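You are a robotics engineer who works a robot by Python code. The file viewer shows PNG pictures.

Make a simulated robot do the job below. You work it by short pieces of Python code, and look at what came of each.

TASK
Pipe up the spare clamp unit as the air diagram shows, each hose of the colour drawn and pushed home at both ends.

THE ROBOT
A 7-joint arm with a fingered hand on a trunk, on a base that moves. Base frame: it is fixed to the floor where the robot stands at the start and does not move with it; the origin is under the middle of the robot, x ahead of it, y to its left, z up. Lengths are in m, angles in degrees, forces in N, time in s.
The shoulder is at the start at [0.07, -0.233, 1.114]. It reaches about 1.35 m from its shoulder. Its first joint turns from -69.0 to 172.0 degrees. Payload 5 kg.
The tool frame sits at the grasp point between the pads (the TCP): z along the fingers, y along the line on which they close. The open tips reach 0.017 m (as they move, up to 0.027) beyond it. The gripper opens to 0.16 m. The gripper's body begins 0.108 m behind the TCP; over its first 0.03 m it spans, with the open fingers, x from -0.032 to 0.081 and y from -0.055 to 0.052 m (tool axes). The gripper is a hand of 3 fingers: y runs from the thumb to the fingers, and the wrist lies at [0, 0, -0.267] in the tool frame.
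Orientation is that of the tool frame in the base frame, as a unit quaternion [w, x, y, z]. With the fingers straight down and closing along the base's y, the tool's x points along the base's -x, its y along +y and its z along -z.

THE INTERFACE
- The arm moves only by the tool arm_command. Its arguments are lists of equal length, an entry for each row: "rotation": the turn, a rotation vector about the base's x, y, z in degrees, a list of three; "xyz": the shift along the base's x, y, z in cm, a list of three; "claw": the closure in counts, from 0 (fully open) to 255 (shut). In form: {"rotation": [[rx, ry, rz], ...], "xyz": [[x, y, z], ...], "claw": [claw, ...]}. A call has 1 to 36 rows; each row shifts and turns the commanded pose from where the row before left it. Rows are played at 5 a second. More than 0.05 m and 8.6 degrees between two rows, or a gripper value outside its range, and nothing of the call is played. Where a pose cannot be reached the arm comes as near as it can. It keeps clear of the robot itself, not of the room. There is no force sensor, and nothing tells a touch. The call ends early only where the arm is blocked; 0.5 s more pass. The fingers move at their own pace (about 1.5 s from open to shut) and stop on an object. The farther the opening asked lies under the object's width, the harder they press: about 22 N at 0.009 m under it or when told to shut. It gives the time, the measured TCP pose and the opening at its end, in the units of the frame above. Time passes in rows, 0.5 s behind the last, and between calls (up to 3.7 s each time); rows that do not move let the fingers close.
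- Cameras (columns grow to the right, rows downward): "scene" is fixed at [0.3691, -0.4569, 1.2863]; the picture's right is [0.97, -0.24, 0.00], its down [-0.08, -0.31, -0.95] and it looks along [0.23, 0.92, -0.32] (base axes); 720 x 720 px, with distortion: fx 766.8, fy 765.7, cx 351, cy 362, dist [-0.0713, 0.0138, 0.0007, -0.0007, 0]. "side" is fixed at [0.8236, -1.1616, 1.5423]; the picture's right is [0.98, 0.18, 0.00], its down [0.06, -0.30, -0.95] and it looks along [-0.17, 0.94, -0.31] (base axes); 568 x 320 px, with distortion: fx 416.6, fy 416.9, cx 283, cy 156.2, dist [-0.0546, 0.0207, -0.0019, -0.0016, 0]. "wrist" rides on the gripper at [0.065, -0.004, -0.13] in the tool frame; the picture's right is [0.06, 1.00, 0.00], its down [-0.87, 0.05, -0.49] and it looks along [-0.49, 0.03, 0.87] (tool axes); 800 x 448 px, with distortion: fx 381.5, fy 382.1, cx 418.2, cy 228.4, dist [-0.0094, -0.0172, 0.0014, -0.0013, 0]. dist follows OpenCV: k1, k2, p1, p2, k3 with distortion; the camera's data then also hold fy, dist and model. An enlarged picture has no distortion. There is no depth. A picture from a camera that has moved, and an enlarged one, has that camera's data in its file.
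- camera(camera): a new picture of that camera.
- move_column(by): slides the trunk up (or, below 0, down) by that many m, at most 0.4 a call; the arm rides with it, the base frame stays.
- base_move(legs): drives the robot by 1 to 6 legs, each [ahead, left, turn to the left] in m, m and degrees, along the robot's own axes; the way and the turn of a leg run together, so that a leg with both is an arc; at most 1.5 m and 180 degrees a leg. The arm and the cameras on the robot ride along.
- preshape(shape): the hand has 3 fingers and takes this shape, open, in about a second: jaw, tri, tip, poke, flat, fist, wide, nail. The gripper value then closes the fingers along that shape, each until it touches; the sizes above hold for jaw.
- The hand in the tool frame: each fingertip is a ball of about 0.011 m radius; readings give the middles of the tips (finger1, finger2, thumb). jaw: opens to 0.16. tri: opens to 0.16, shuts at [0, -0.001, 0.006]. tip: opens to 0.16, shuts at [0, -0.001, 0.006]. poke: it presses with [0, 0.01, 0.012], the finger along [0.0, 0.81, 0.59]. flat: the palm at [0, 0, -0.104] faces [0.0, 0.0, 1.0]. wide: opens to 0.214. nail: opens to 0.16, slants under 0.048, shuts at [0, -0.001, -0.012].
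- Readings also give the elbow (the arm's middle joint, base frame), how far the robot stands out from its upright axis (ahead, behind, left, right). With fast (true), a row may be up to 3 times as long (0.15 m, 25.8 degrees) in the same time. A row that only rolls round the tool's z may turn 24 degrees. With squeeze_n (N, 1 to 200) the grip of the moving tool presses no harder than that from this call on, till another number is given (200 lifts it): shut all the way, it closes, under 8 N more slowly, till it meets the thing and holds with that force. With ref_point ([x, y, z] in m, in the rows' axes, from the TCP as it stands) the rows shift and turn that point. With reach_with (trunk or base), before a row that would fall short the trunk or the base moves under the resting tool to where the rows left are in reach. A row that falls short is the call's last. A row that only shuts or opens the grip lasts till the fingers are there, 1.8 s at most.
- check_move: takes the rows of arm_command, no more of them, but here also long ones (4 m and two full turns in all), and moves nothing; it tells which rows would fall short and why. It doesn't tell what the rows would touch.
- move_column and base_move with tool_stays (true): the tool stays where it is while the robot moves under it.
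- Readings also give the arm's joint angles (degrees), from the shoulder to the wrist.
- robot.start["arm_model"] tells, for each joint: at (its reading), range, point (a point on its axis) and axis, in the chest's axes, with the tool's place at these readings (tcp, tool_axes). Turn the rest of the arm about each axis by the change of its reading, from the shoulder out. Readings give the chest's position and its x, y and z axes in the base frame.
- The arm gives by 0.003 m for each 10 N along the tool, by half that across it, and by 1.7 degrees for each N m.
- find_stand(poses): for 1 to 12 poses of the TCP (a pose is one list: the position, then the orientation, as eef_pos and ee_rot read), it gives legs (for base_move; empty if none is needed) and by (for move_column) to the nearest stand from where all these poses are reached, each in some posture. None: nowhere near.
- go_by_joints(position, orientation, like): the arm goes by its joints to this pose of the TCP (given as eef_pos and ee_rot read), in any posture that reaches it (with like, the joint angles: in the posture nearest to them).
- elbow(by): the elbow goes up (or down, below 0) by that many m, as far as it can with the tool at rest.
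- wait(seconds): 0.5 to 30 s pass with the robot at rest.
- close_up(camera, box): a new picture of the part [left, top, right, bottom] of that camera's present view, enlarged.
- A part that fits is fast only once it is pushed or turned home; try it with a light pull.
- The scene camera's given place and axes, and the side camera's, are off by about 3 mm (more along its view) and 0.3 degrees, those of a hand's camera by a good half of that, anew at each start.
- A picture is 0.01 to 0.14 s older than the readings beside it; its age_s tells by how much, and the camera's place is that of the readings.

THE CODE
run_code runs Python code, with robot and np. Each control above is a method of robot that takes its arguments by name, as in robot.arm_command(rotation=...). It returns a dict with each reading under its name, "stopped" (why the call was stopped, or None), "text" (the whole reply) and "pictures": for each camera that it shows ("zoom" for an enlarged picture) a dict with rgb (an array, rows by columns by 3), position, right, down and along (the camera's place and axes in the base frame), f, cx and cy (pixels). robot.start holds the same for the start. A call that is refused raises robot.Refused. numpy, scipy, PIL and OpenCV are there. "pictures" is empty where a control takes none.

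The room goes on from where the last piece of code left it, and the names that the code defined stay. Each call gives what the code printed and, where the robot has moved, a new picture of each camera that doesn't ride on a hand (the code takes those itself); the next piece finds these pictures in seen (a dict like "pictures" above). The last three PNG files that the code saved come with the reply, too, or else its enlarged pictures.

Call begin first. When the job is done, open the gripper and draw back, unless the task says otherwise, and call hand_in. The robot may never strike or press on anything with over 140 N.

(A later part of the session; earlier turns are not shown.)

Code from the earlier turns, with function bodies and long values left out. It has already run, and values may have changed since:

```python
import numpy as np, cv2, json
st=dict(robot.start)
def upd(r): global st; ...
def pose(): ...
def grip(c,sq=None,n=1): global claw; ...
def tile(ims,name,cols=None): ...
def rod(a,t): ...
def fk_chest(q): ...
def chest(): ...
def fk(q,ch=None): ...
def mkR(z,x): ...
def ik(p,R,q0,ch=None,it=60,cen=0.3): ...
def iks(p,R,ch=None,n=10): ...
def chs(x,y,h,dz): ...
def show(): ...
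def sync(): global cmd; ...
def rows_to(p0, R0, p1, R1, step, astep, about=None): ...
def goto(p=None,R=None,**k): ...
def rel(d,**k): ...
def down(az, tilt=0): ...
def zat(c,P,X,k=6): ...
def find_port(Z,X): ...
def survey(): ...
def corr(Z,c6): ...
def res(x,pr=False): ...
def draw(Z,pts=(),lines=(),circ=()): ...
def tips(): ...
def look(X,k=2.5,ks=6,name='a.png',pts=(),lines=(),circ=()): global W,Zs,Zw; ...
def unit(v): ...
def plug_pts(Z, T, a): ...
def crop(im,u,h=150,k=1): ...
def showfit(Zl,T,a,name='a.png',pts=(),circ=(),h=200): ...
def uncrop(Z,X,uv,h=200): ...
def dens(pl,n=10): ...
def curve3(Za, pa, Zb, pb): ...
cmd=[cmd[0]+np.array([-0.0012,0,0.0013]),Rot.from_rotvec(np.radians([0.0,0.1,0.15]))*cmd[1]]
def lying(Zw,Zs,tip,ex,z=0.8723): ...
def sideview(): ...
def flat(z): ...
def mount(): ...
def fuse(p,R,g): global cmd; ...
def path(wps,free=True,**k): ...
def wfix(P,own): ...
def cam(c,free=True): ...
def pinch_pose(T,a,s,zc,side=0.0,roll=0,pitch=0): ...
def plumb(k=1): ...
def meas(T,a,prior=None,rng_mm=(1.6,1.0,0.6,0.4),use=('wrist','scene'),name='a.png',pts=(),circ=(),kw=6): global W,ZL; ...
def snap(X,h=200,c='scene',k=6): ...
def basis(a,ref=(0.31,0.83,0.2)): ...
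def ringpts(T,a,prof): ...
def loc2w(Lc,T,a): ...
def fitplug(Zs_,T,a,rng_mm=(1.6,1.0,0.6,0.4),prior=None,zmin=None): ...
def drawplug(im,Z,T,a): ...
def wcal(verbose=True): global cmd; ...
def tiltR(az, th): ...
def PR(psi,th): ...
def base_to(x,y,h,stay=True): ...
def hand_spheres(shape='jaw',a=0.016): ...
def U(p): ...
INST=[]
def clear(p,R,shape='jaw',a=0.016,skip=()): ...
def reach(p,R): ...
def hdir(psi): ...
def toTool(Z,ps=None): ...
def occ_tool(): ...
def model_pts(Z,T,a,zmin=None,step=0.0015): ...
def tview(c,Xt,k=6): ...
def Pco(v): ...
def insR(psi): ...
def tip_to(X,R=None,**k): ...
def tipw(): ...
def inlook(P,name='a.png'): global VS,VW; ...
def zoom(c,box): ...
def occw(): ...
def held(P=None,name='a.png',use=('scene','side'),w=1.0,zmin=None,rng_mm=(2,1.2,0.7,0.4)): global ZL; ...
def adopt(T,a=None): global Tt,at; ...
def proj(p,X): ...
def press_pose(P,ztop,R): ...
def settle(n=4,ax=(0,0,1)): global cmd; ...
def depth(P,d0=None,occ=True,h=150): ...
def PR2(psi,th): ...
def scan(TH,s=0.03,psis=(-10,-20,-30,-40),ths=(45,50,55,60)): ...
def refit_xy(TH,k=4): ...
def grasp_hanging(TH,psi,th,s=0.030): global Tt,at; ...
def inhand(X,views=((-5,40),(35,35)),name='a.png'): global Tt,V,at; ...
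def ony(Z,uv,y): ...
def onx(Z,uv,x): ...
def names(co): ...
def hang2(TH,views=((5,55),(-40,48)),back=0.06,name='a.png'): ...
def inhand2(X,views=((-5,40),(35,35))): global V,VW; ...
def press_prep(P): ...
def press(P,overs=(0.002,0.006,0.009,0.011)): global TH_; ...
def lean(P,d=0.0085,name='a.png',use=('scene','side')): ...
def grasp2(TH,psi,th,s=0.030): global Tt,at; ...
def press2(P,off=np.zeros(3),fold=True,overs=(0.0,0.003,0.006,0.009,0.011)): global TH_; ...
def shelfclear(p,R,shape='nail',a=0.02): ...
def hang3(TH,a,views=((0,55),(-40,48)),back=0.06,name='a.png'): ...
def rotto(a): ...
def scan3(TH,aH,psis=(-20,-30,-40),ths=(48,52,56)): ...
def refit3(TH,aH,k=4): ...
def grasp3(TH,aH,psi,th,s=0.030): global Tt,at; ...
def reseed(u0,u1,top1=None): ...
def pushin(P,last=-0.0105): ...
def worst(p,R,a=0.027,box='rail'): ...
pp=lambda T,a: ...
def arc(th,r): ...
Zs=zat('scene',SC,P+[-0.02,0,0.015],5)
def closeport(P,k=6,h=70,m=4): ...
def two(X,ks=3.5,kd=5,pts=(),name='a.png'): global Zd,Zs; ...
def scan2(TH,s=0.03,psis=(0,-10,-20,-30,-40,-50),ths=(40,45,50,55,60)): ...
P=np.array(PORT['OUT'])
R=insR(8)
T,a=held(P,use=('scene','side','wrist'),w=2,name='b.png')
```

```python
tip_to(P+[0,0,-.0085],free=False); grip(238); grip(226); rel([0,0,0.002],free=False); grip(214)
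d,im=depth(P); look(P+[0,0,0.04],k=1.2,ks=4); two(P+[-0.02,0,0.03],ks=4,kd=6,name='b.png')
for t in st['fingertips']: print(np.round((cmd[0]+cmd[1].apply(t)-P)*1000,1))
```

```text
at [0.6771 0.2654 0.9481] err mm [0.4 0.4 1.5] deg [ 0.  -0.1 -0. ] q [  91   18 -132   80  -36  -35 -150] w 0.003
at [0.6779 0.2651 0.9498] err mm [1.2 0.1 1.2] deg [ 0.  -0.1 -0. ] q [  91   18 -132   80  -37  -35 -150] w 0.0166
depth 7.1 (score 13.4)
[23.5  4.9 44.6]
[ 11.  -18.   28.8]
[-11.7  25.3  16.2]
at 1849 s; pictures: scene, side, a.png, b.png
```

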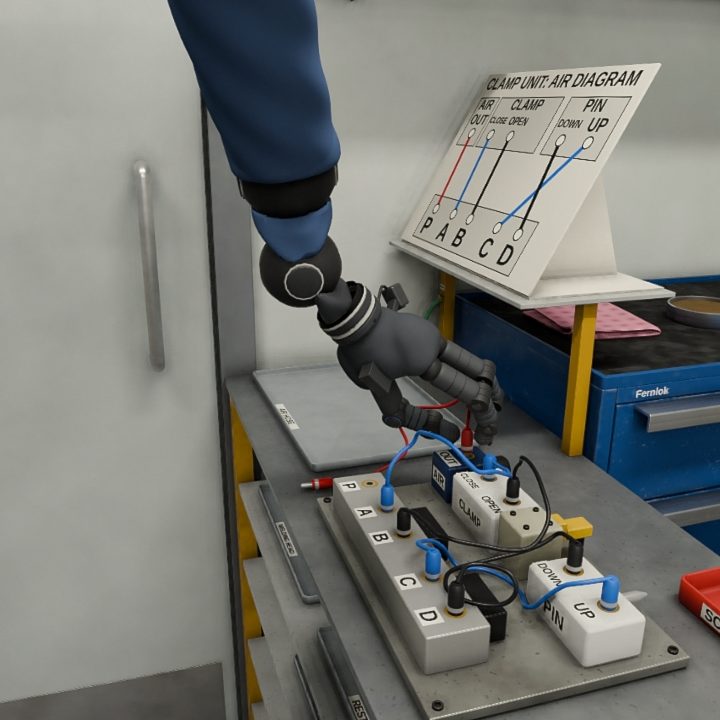

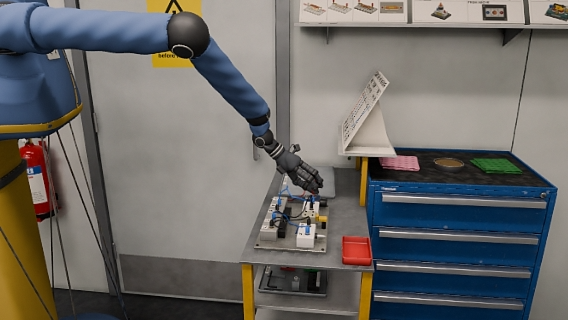

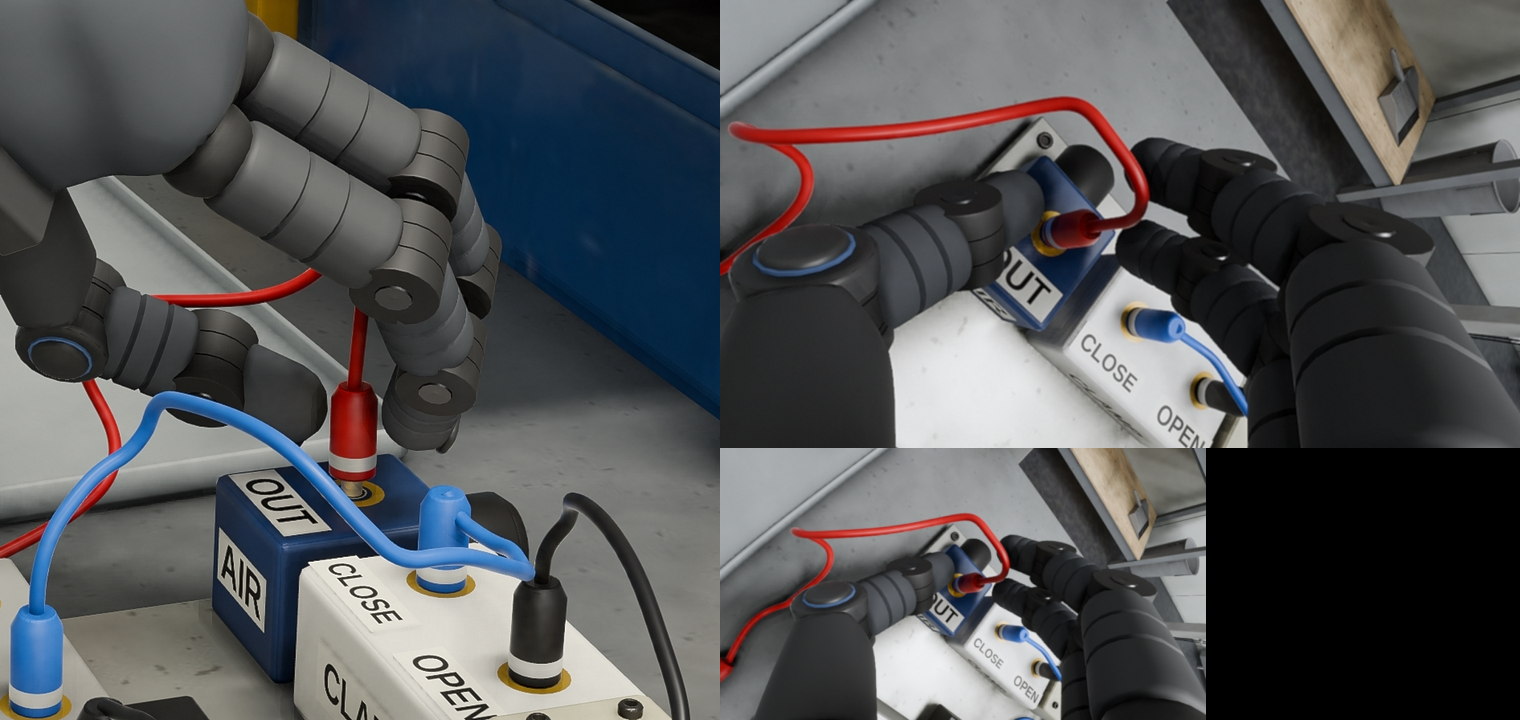

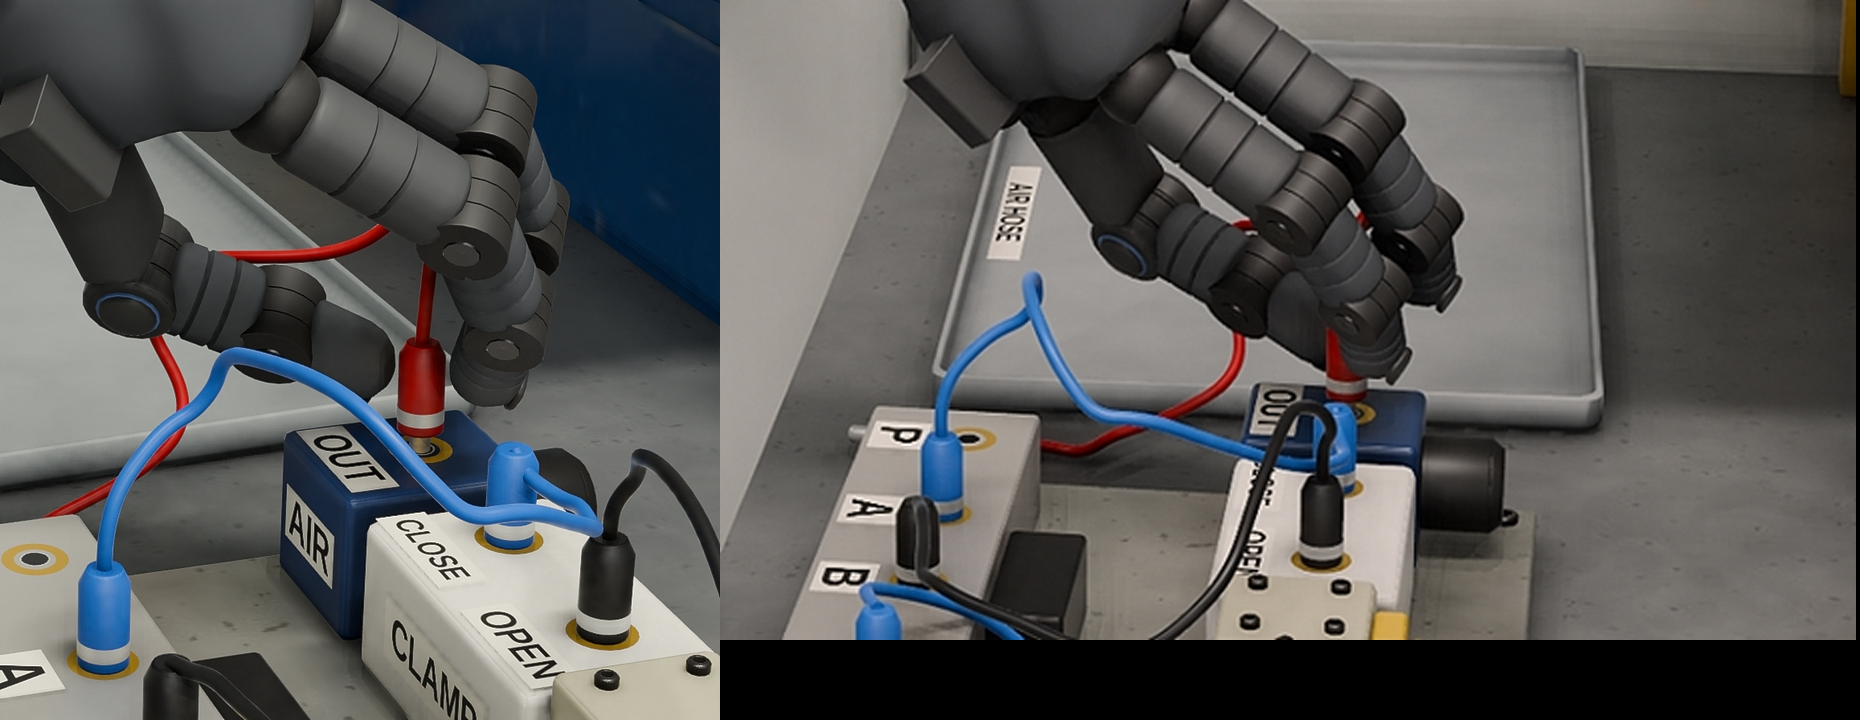

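```python
p0=cmd[0].copy()
path([(p0+np.array(d)/1000,None) for d in [(-7,-4,8),(-13,-17,22),(-22,-25,45),(-35,-28,95)]],step=0.005)
d,im=depth(P); look(P+[-0.04,0.02,0.02],k=1.0,ks=3.5); two(P+[-0.04,0,0.02],ks=4,kd=6,name='b.png')
Rd=down(0); print([shelfclear(np.array([P[0],P[1],z]),Rd,'jaw',0.004) for z in (0.955,0.98,1.03)])
```

```text
at [0.6425 0.2369 1.0455] err mm [0.8 0.  1.6] deg [ 0.  -0.1 -0.1] q [  99   23 -131   93  -44  -37 -144] w 0.0242
depth 7.1 (score 13.7)
[(-1.7, 424.0), (0.9, 424.0), (15.2, 424.0)]
at 1854 s; pictures: scene, side, a.png, b.png
```

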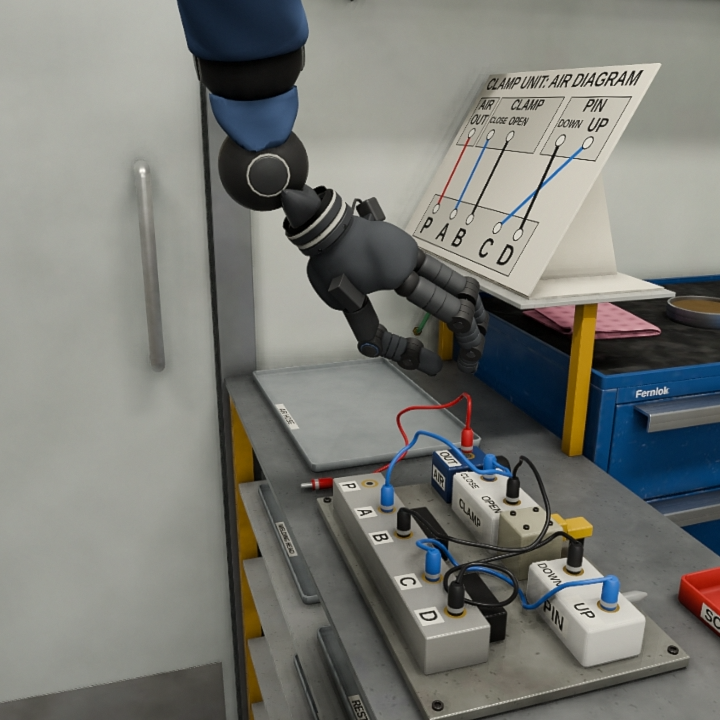

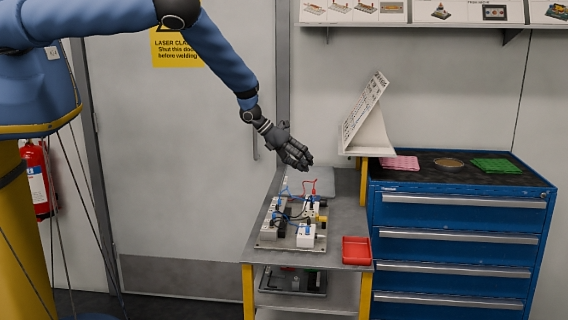

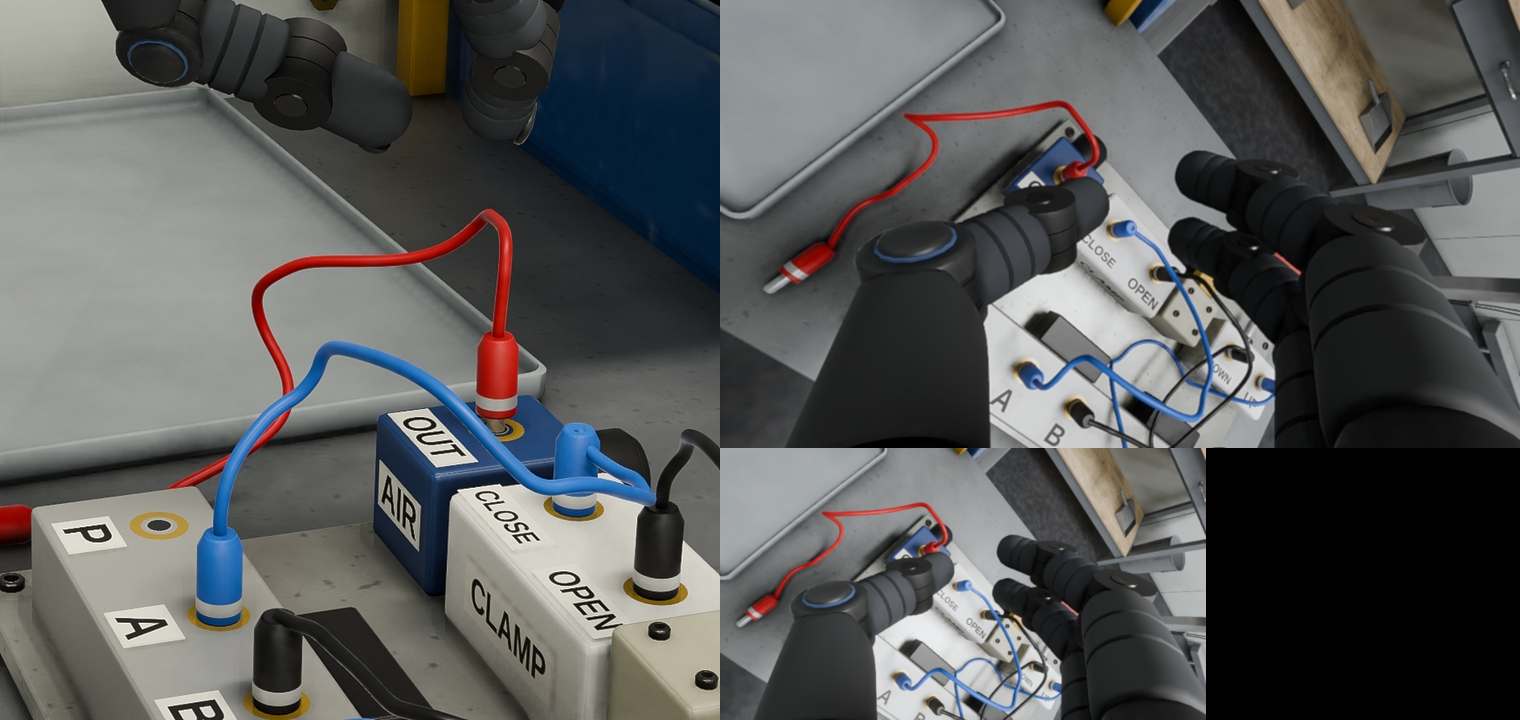

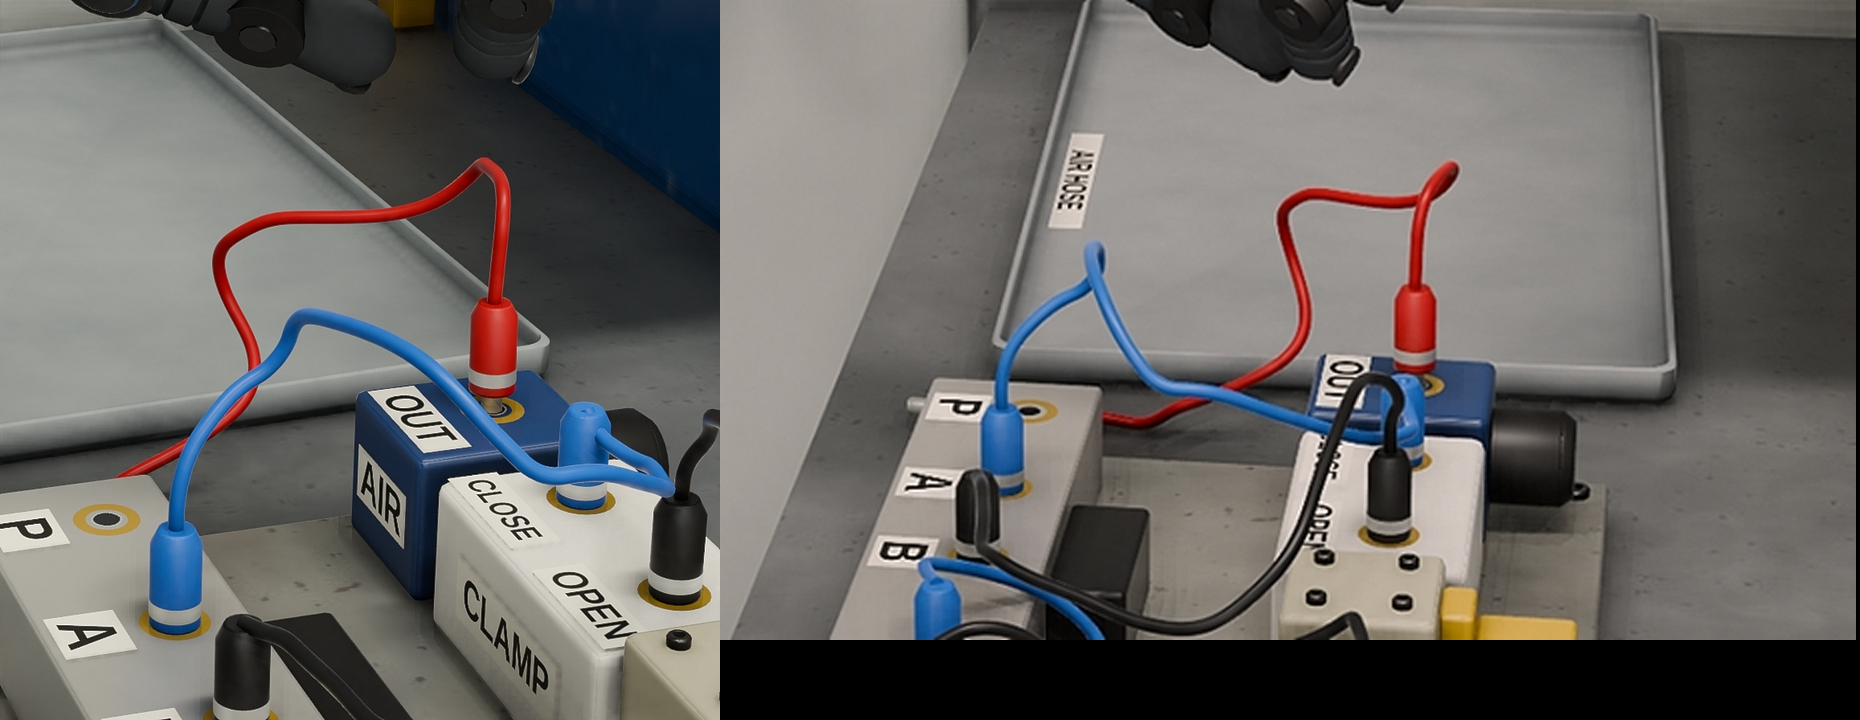

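```python
rel([-0.02,0,0.05],step=0.012); grip(255,sq=200)
goto([0.62,0.24,1.10],down(0),step=0.012,astep=5,verbose=False); Rp=down(-135); goto([0.65,0.225,1.08],Rp,step=0.012,astep=7)
s=hdir(135); z0=P[2]+0.0392-0.009
pa=press_pose(P-0.04*s,z0+0.009,Rp); pb=press_pose(P,z0+0.009,Rp)
print(pa,pb,clear(pa,Rp,a=0.004),clear(press_pose(P,z0-0.011,Rp),Rp,a=0.004),shelfclear(pa,Rp,'jaw',0.004))
goto(pa+[0,0,0.07],step=0.012); goto(pa+[0,0,0.008],step=0.008); settle(2)
two(P+[-0.02,0,0.03],ks=4,kd=6)
```

```text
at [0.6235 0.2351 1.0954] err mm [ 1.5 -1.7  1. ] deg [0.  0.1 0.1] q [ 103   24 -129   97  -49  -36 -141] w 0.0242
at [0.6486 0.2246 1.0794] err mm [-1.4 -0.4 -0.6] deg [ 0.2 -0.3  0. ] q [  94   19 -112   58  -74   13   15] w 0.0
[0.7027 0.231  0.971 ] [0.6744 0.2592 0.971 ] {'CLOSE': np.float64(13.3), 'clamp': np.float64(35.5), 'air': np.float64(36.1)} {'air': np.float64(15.5), 'CLOSE': np.float64(28.3), 'clamp': np.float64(28.9)} (11.6, 455.1)
at [0.7028 0.2324 1.0408] err mm [ 0.1  1.4 -0.2] deg [ 0.1 -0.1  0. ] q [  90   11 -116   39  -72   19    6] w 0.0
at [0.7021 0.2309 0.9792] err mm [-0.6 -0.1  0.2] deg [ 0.1 -0.   0. ] q [  86    9 -118   34  -69   20    5] w 0.0
settle [-1.1 -1.4  0.3] sd [0.8 0.7 0.7]
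at 1872 s; pictures: scene, side, a.png
```

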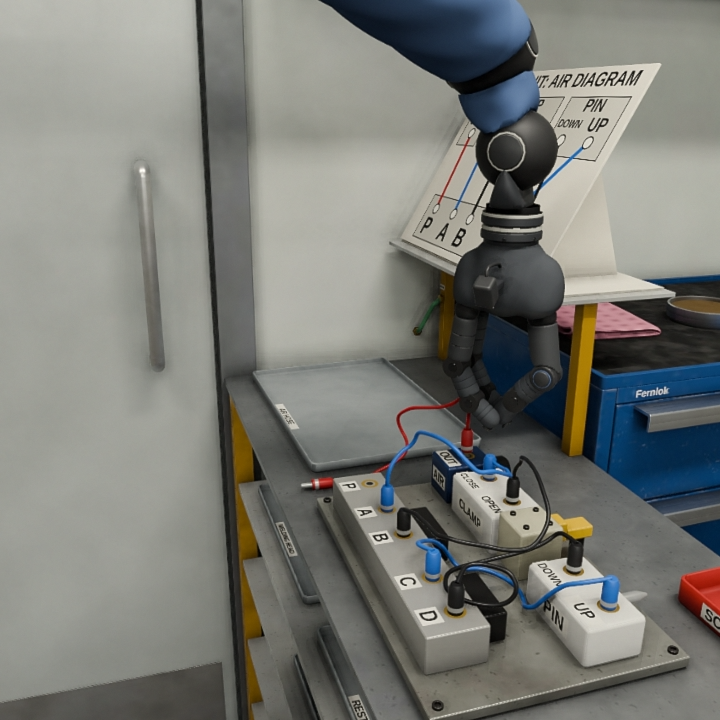

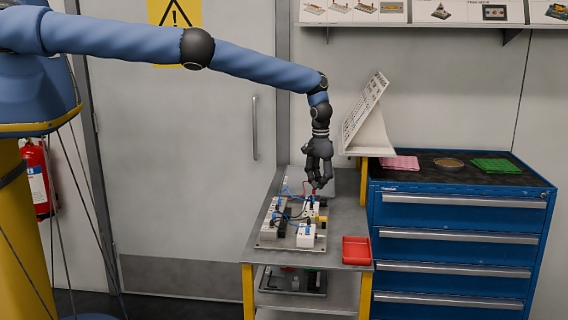

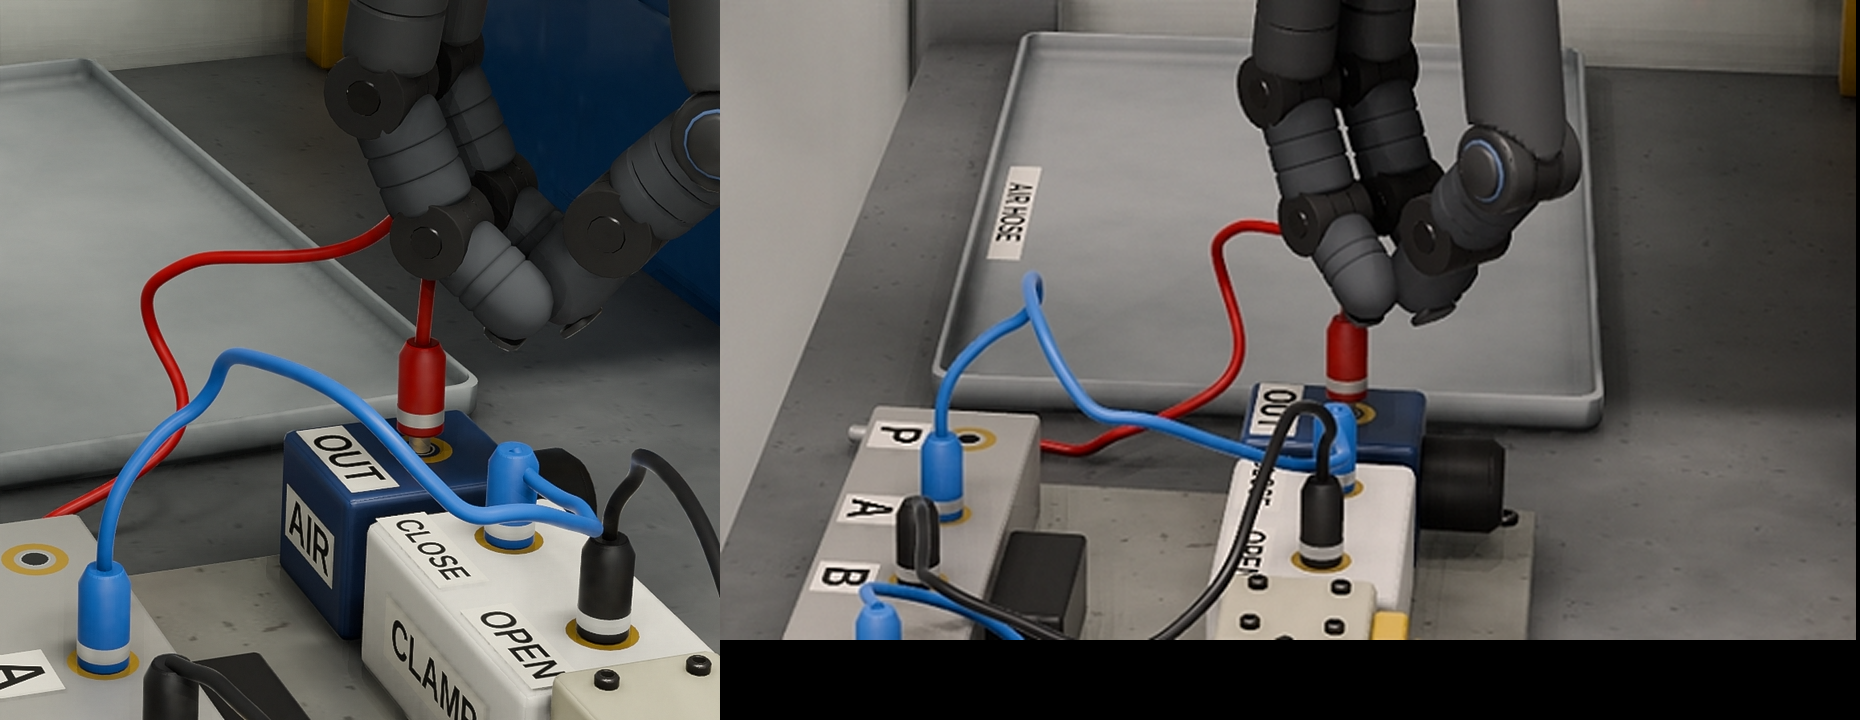

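```python
t=st['fingertips'][2]; TH_=np.array([t[0],t[1],0.0025]); print(st['fingertips'])
o=0.011*hdir(-135)
path([(press_pose(P-0.035*s+o,z0+0.016,Rp),None),(press_pose(P+0.004*s+o,z0+0.016,Rp),None)],step=0.003)
goto(press_pose(P,z0+0.016,Rp),step=0.003)
lean(P,d=0.0072,name=None); two(P+[-0.02,0,0.03],ks=4,kd=6)
```

```text
[[0.0153, 0.0048, 0.0047], [-0.0146, 0.0051, 0.0047], [0.0007, -0.0035, 0.0034]]
at [0.6649 0.2564 0.9782] err mm [0.1 1.8 0.2] deg [-0.  -0.1 -0. ] q [  86   12 -114   44  -69   14   11] w 0.0
at [0.6757 0.2586 0.9777] err mm [ 0.3 -1.  -0.3] deg [ 0.   0.1 -0. ] q [  86   10 -115   40  -69   16    8] w 0.0
lean [-2.8  6. ] depth 7.2 top off [-1.9  3.8]
at 1880 s; pictures: scene, side, a.png
```

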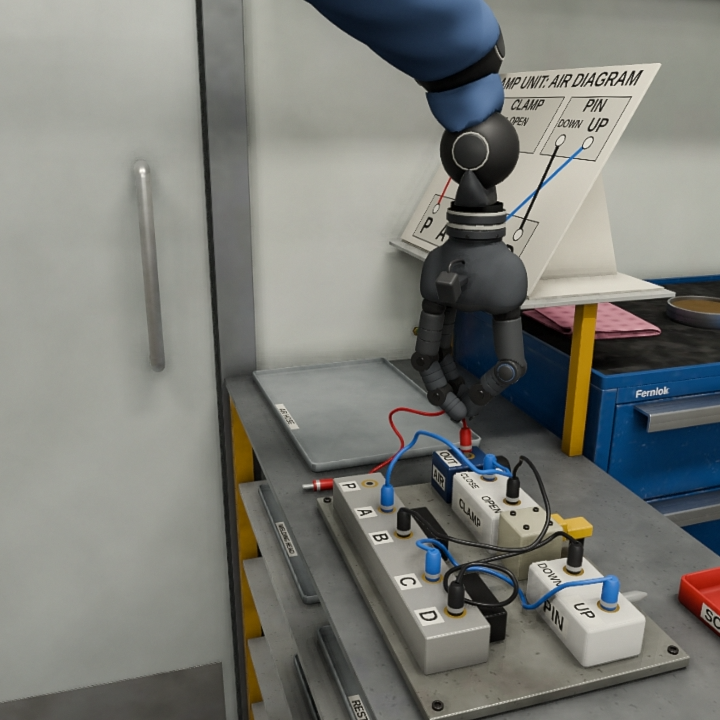

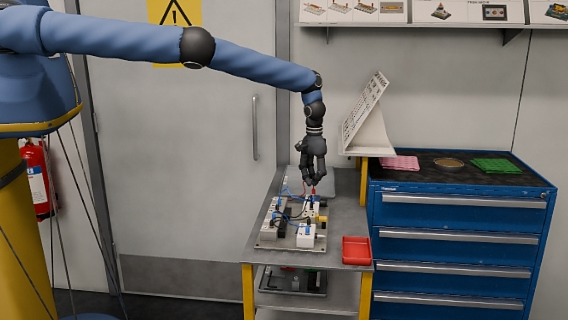

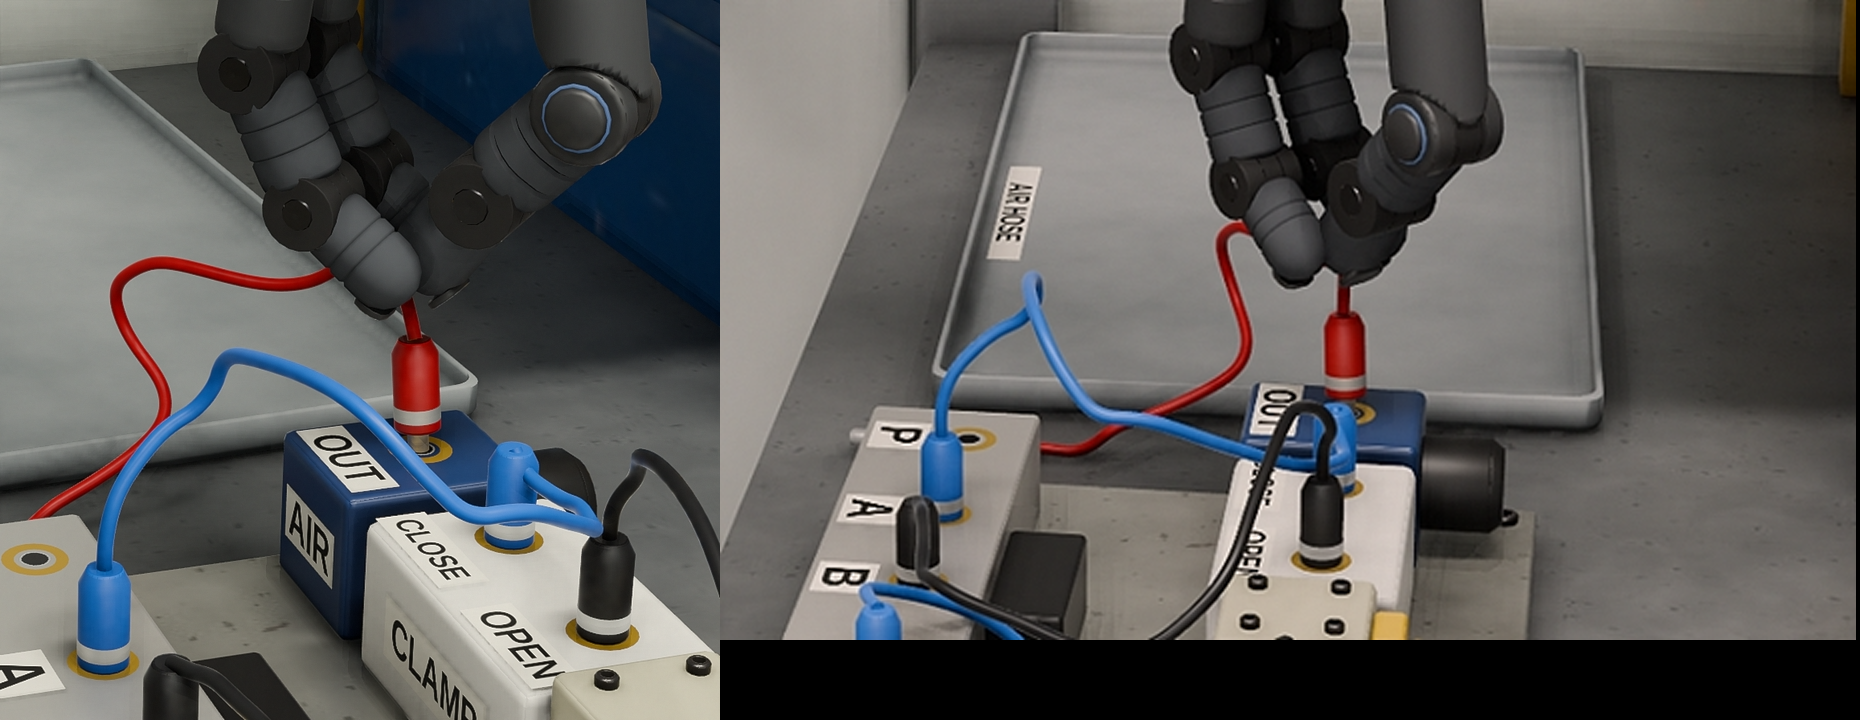

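```python
path([(press_pose(P+0.015*s,z0+0.015,Rp),None),(press_pose(P+0.028*s,z0+0.008,Rp),None),(press_pose(P+0.032*s,z0-0.004,Rp),None)],step=0.003)
lean(P,d=0.0072,name=None); two(P+[-0.02,0,0.03],ks=4,kd=6,name='b.png')
path([(press_pose(P+0.030*s,z0+0.03,Rp),None),(press_pose(P,z0+0.05,Rp),None)],step=0.006)
lean(P,d=0.0072,name=None); two(P+[-0.02,0,0.03],ks=4,kd=6)
```

```text
at [0.6531 0.2818 0.9596] err mm [ 0.3 -0.4  1.6] deg [ 0.   0.1 -0. ] q [  85    9 -114   42  -68   14   11] w 0.0
lean [-1.8  4.7] depth 7.0 top off [-1.2  3. ]
at [0.6757 0.2604 1.0128] err mm [0.3 0.8 0.8] deg [ 0.2 -0.   0.1] q [  88   11 -113   42  -71   15    9] w 0.0
lean [-1.8  4.4] depth 7.0 top off [-1.2  2.8]
at 1892 s; pictures: scene, side, b.png, a.png
```

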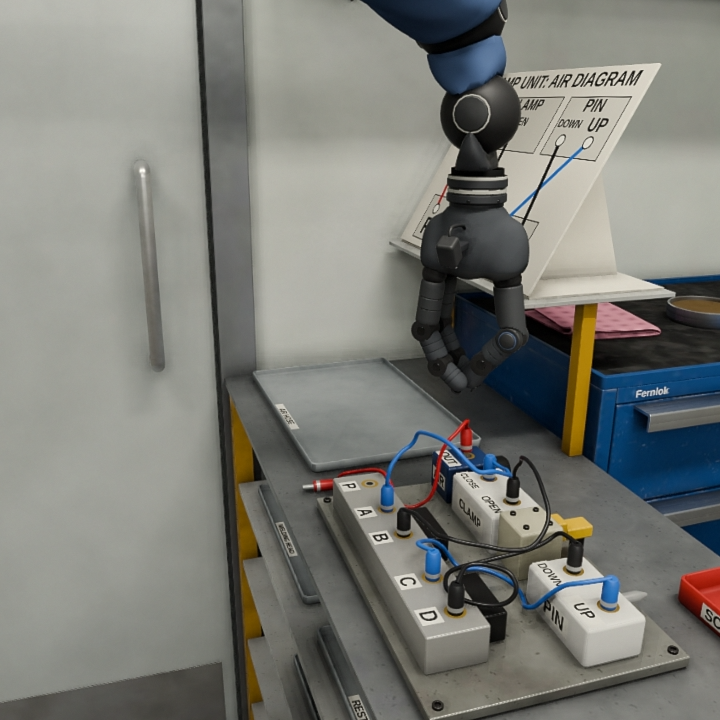

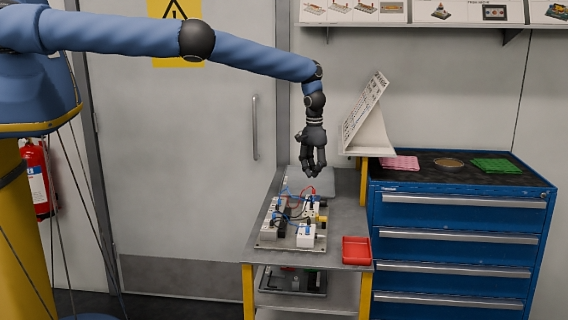

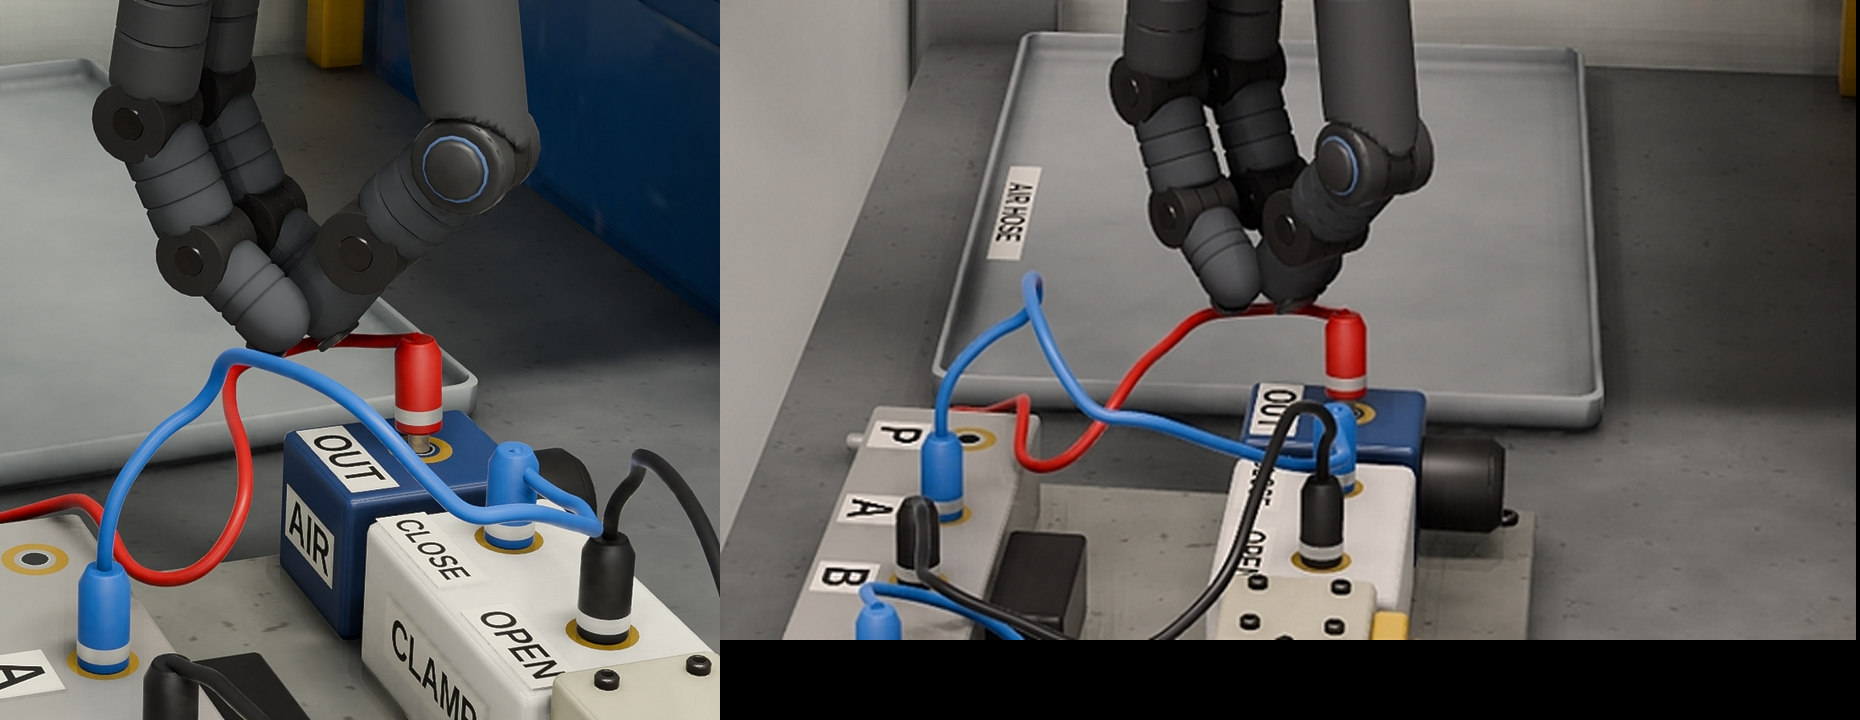

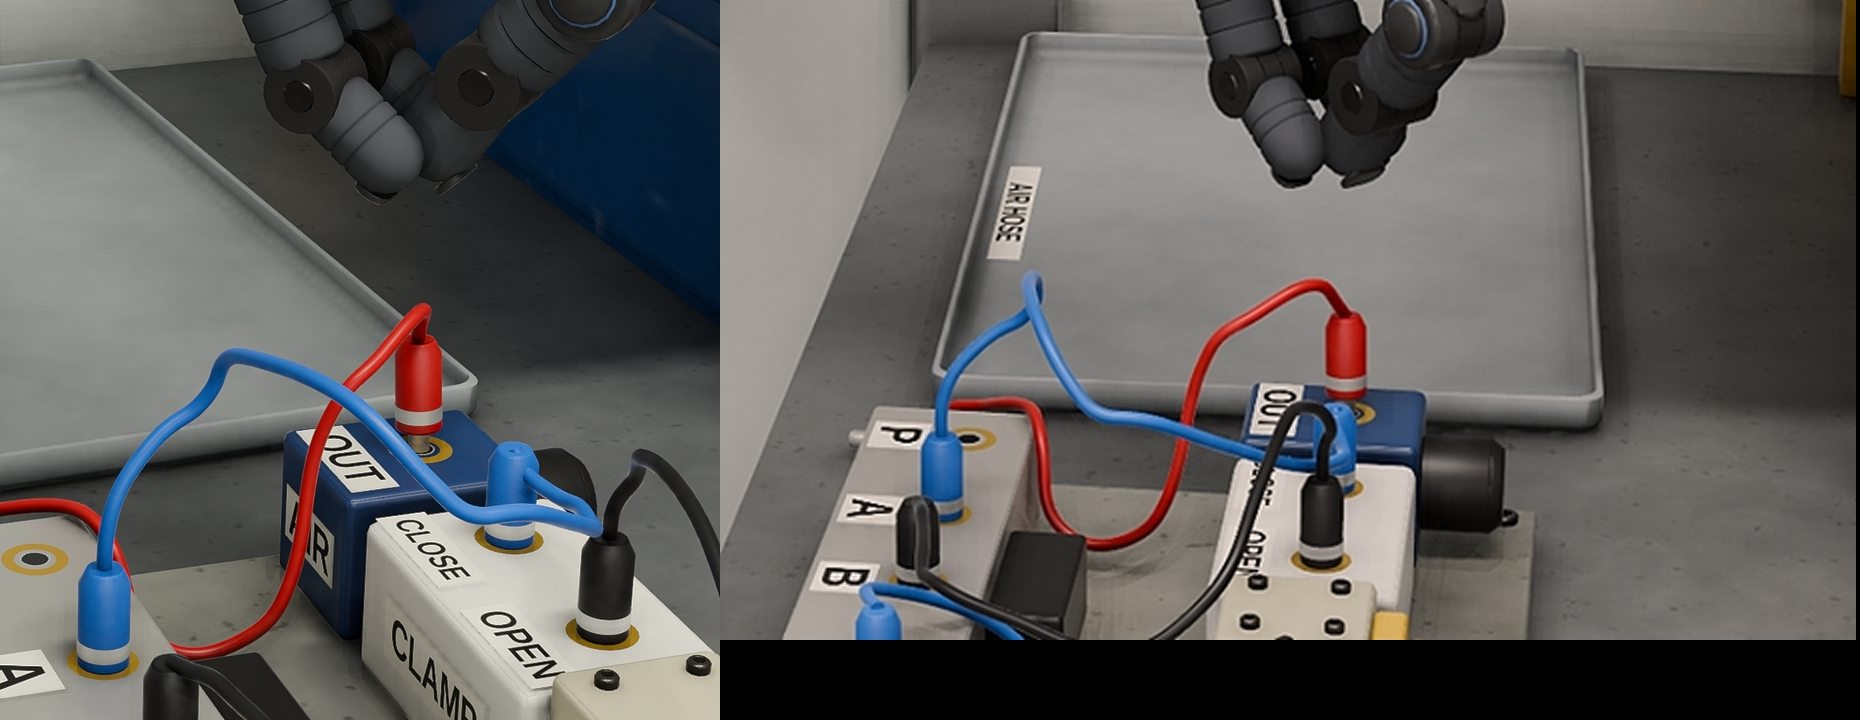

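```python
off=np.array([-0.0012,0.0028,0])
goto(press_pose(P+off,z0+0.02,Rp),step=0.006); settle(3)
goto(press_pose(P+off,z0+0.002,Rp),step=0.002,free=False); T,a,i1=lean(P,d=0.0072,name=None)
goto(press_pose(P-0.2*off,z0+0.0015,Rp),step=0.001,free=False); T,a,i2=lean(P,d=0.0072,name=None)
tile(i1+i2,'a.png')
```

```text
at [0.674  0.2634 0.9805] err mm [-0.2  1.  -1.5] deg [ 0.1 -0.   0.1] q [  86   10 -114   40  -70   15    8] w 0.0
settle [ 0.1 -0.2  1.4] sd [1.2 0.4 0.3]
at [0.6746 0.2621 0.9645] err mm [ 0.4 -0.3  0.5] deg [-0.1 -0.1 -0.1] q [  84    9 -114   38  -69   16    7] w 0.0
lean [-2.8  4.8] depth 7.2 top off [-1.8  3. ]
at [0.6766 0.2607 0.9652] err mm [0.9 1.7 1.7] deg [-0.1 -0.1 -0.1] q [  84    9 -114   38  -69   16    7] w 0.0
lean [-0.   0.6] depth 8.1 top off [-0.   0.4]
at 1902 s; pictures: scene, side, a.png
```

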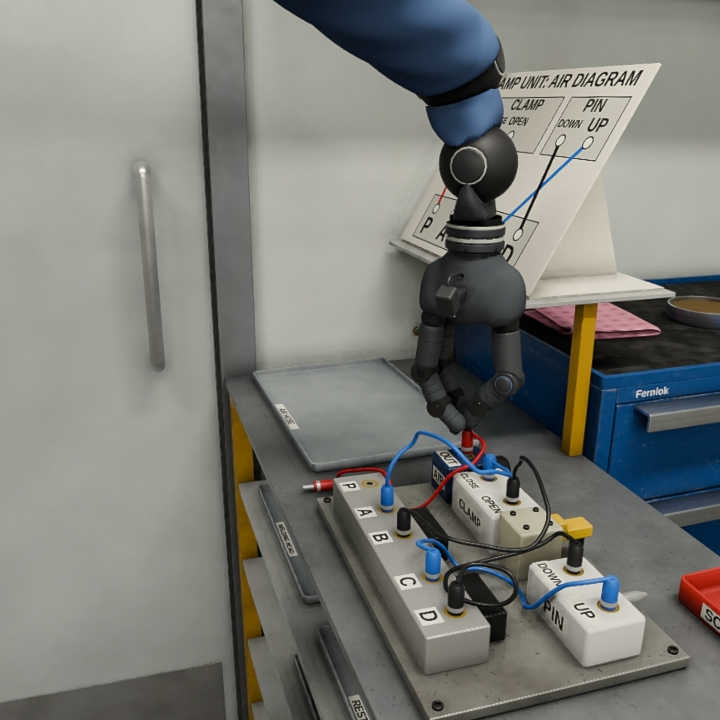

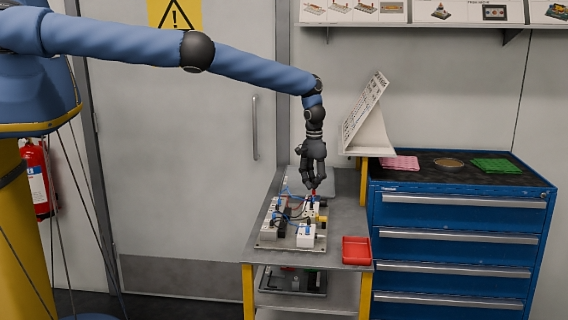

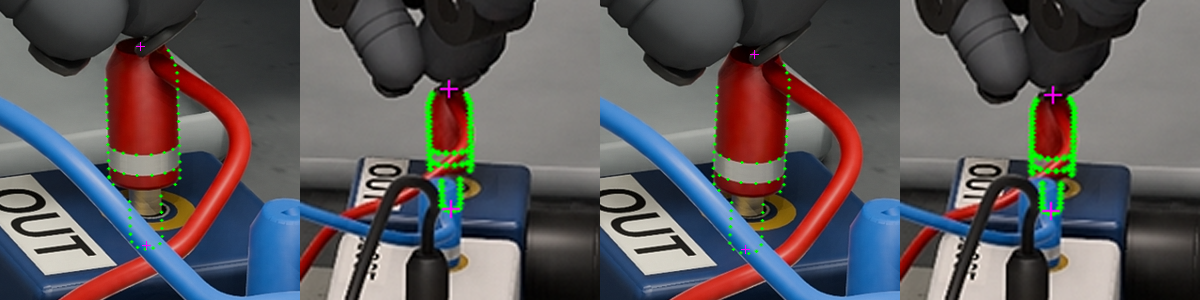

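```python
off=-0.2*off; ims=[]
for over in (0.001,0.004,0.007,0.009,0.011):
    goto(press_pose(P+off,z0-over,Rp),step=0.002,free=False)
    d,im=depth(P); ims.append(im)
    if d>0.0128:
        goto(press_pose(P+off,z0-over-0.0015,Rp),step=0.002,free=False); break
    T,a,i_=lean(P,d=d,name=None)
    if np.hypot(*a[:2])>0.075: print('LEANS'); break
goto(press_pose(P+off,z0+0.04,Rp),step=0.005,free=False)
d,im=depth(P); ims.append(im); tile(ims[-6:],'b.png')
```

```text
at [0.6763 0.2615 0.9644] err mm [0.6 2.5 3.4] deg [ 0.  -0.   0.1] q [  84    9 -114   37  -69   16    7] w 0.0
depth 8.8 (score 13.7)
lean [-0.6 -0.5] depth 8.6 top off [-0.3 -0.3]
at [0.6771 0.2602 0.9624] err mm [1.4 1.2 4.4] deg [ 0.  -0.   0.1] q [  84    9 -114   37  -69   16    7] w 0.0
depth 9.6 (score 13.6)
lean [-1.2  1.3] depth 9.7 top off [-0.6  0.7]
at [0.6775 0.2595 0.9583] err mm [1.8 0.5 3.3] deg [ 0.  -0.   0.1] q [  84    9 -114   36  -69   16    7] w 0.0
depth 13.6 (score 9.5)
at [0.6766 0.2591 0.9584] err mm [0.9 0.1 4.9] deg [-0.1 -0.1  0.1] q [  84    9 -114   37  -69   16    7] w 0.0
at [0.6761 0.2594 1.0013] err mm [ 0.4  0.4 -0.7] deg [-0.1 -0.1  0.1] q [  87   11 -113   41  -71   15    8] w 0.0
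depth 13.6 (score 10.7)
at 1910 s; pictures: scene, side, b.png
```

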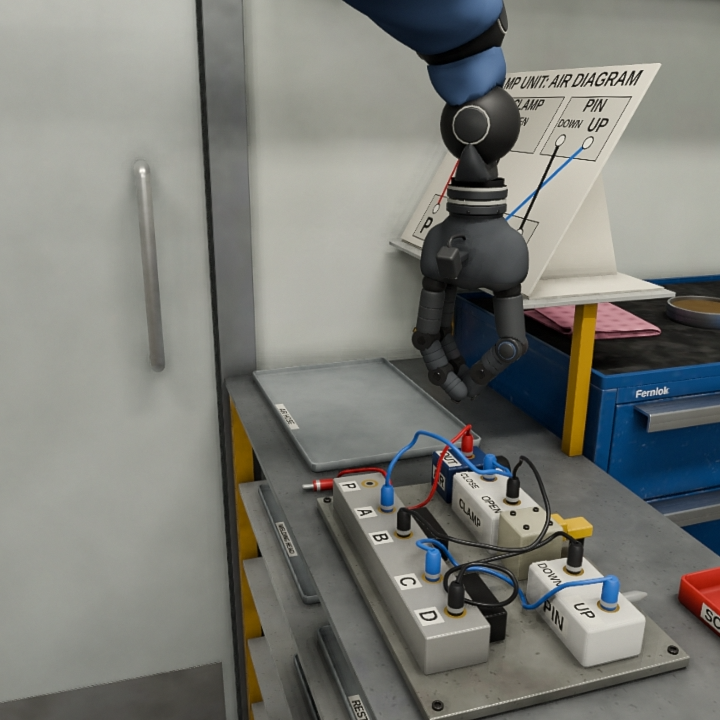

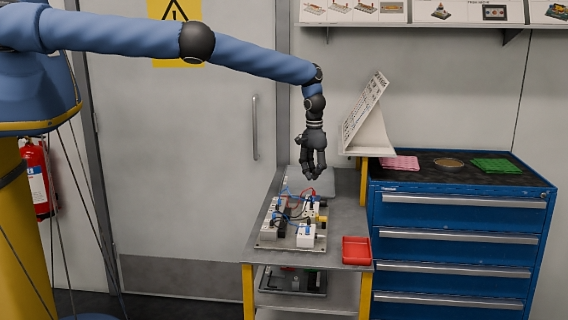

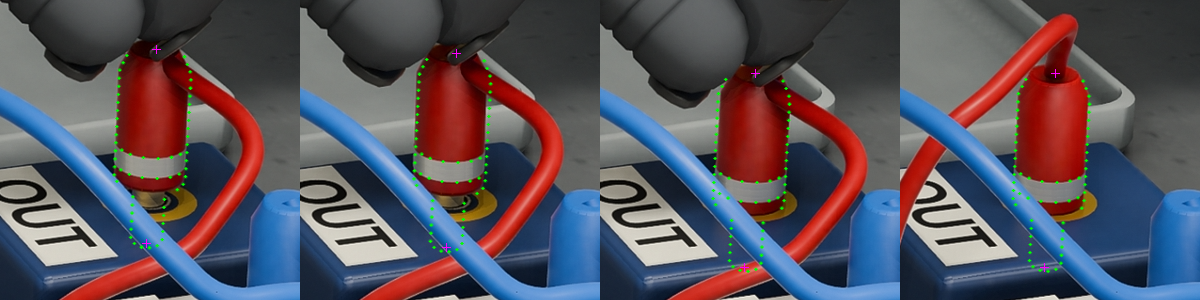

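```python
INST.append('OUT')
goto([0.62,0.26,1.06],step=0.012); goto([0.54,0.30,1.03],down(-20),step=0.012,astep=7)
upd(robot.preshape(shape='nail')); grip(215); goto([0.53,0.305,0.99],step=0.01); settle(2)
look(np.array([0.57,0.28,0.89]),k=1.0,ks=5,name='b.png'); Zs0=Zs; two(np.array([0.57,0.28,0.89]),ks=5,kd=6)
```

```text
at [0.6204 0.2607 1.0615] err mm [0.4 0.7 1.5] deg [-0.   0.1 -0.2] q [  92   17 -111   60  -72   11   19] w 0.0
at [0.5401 0.2994 1.03  ] err mm [ 0.1 -0.6  0. ] deg [-0.1  0.1 -0. ] q [  98   14 -126   74  -59   17  -78] w 0.0
at [0.5298 0.3032 0.9895] err mm [-0.2 -1.8 -0.5] deg [-0.2  0.1 -0.1] q [  96   13 -126   73  -58   15  -78] w 0.0254
settle [-0.5 -0.8  0.6] sd [0.5 0.4 0.4]
at 1926 s; pictures: scene, side, b.png, a.png
```

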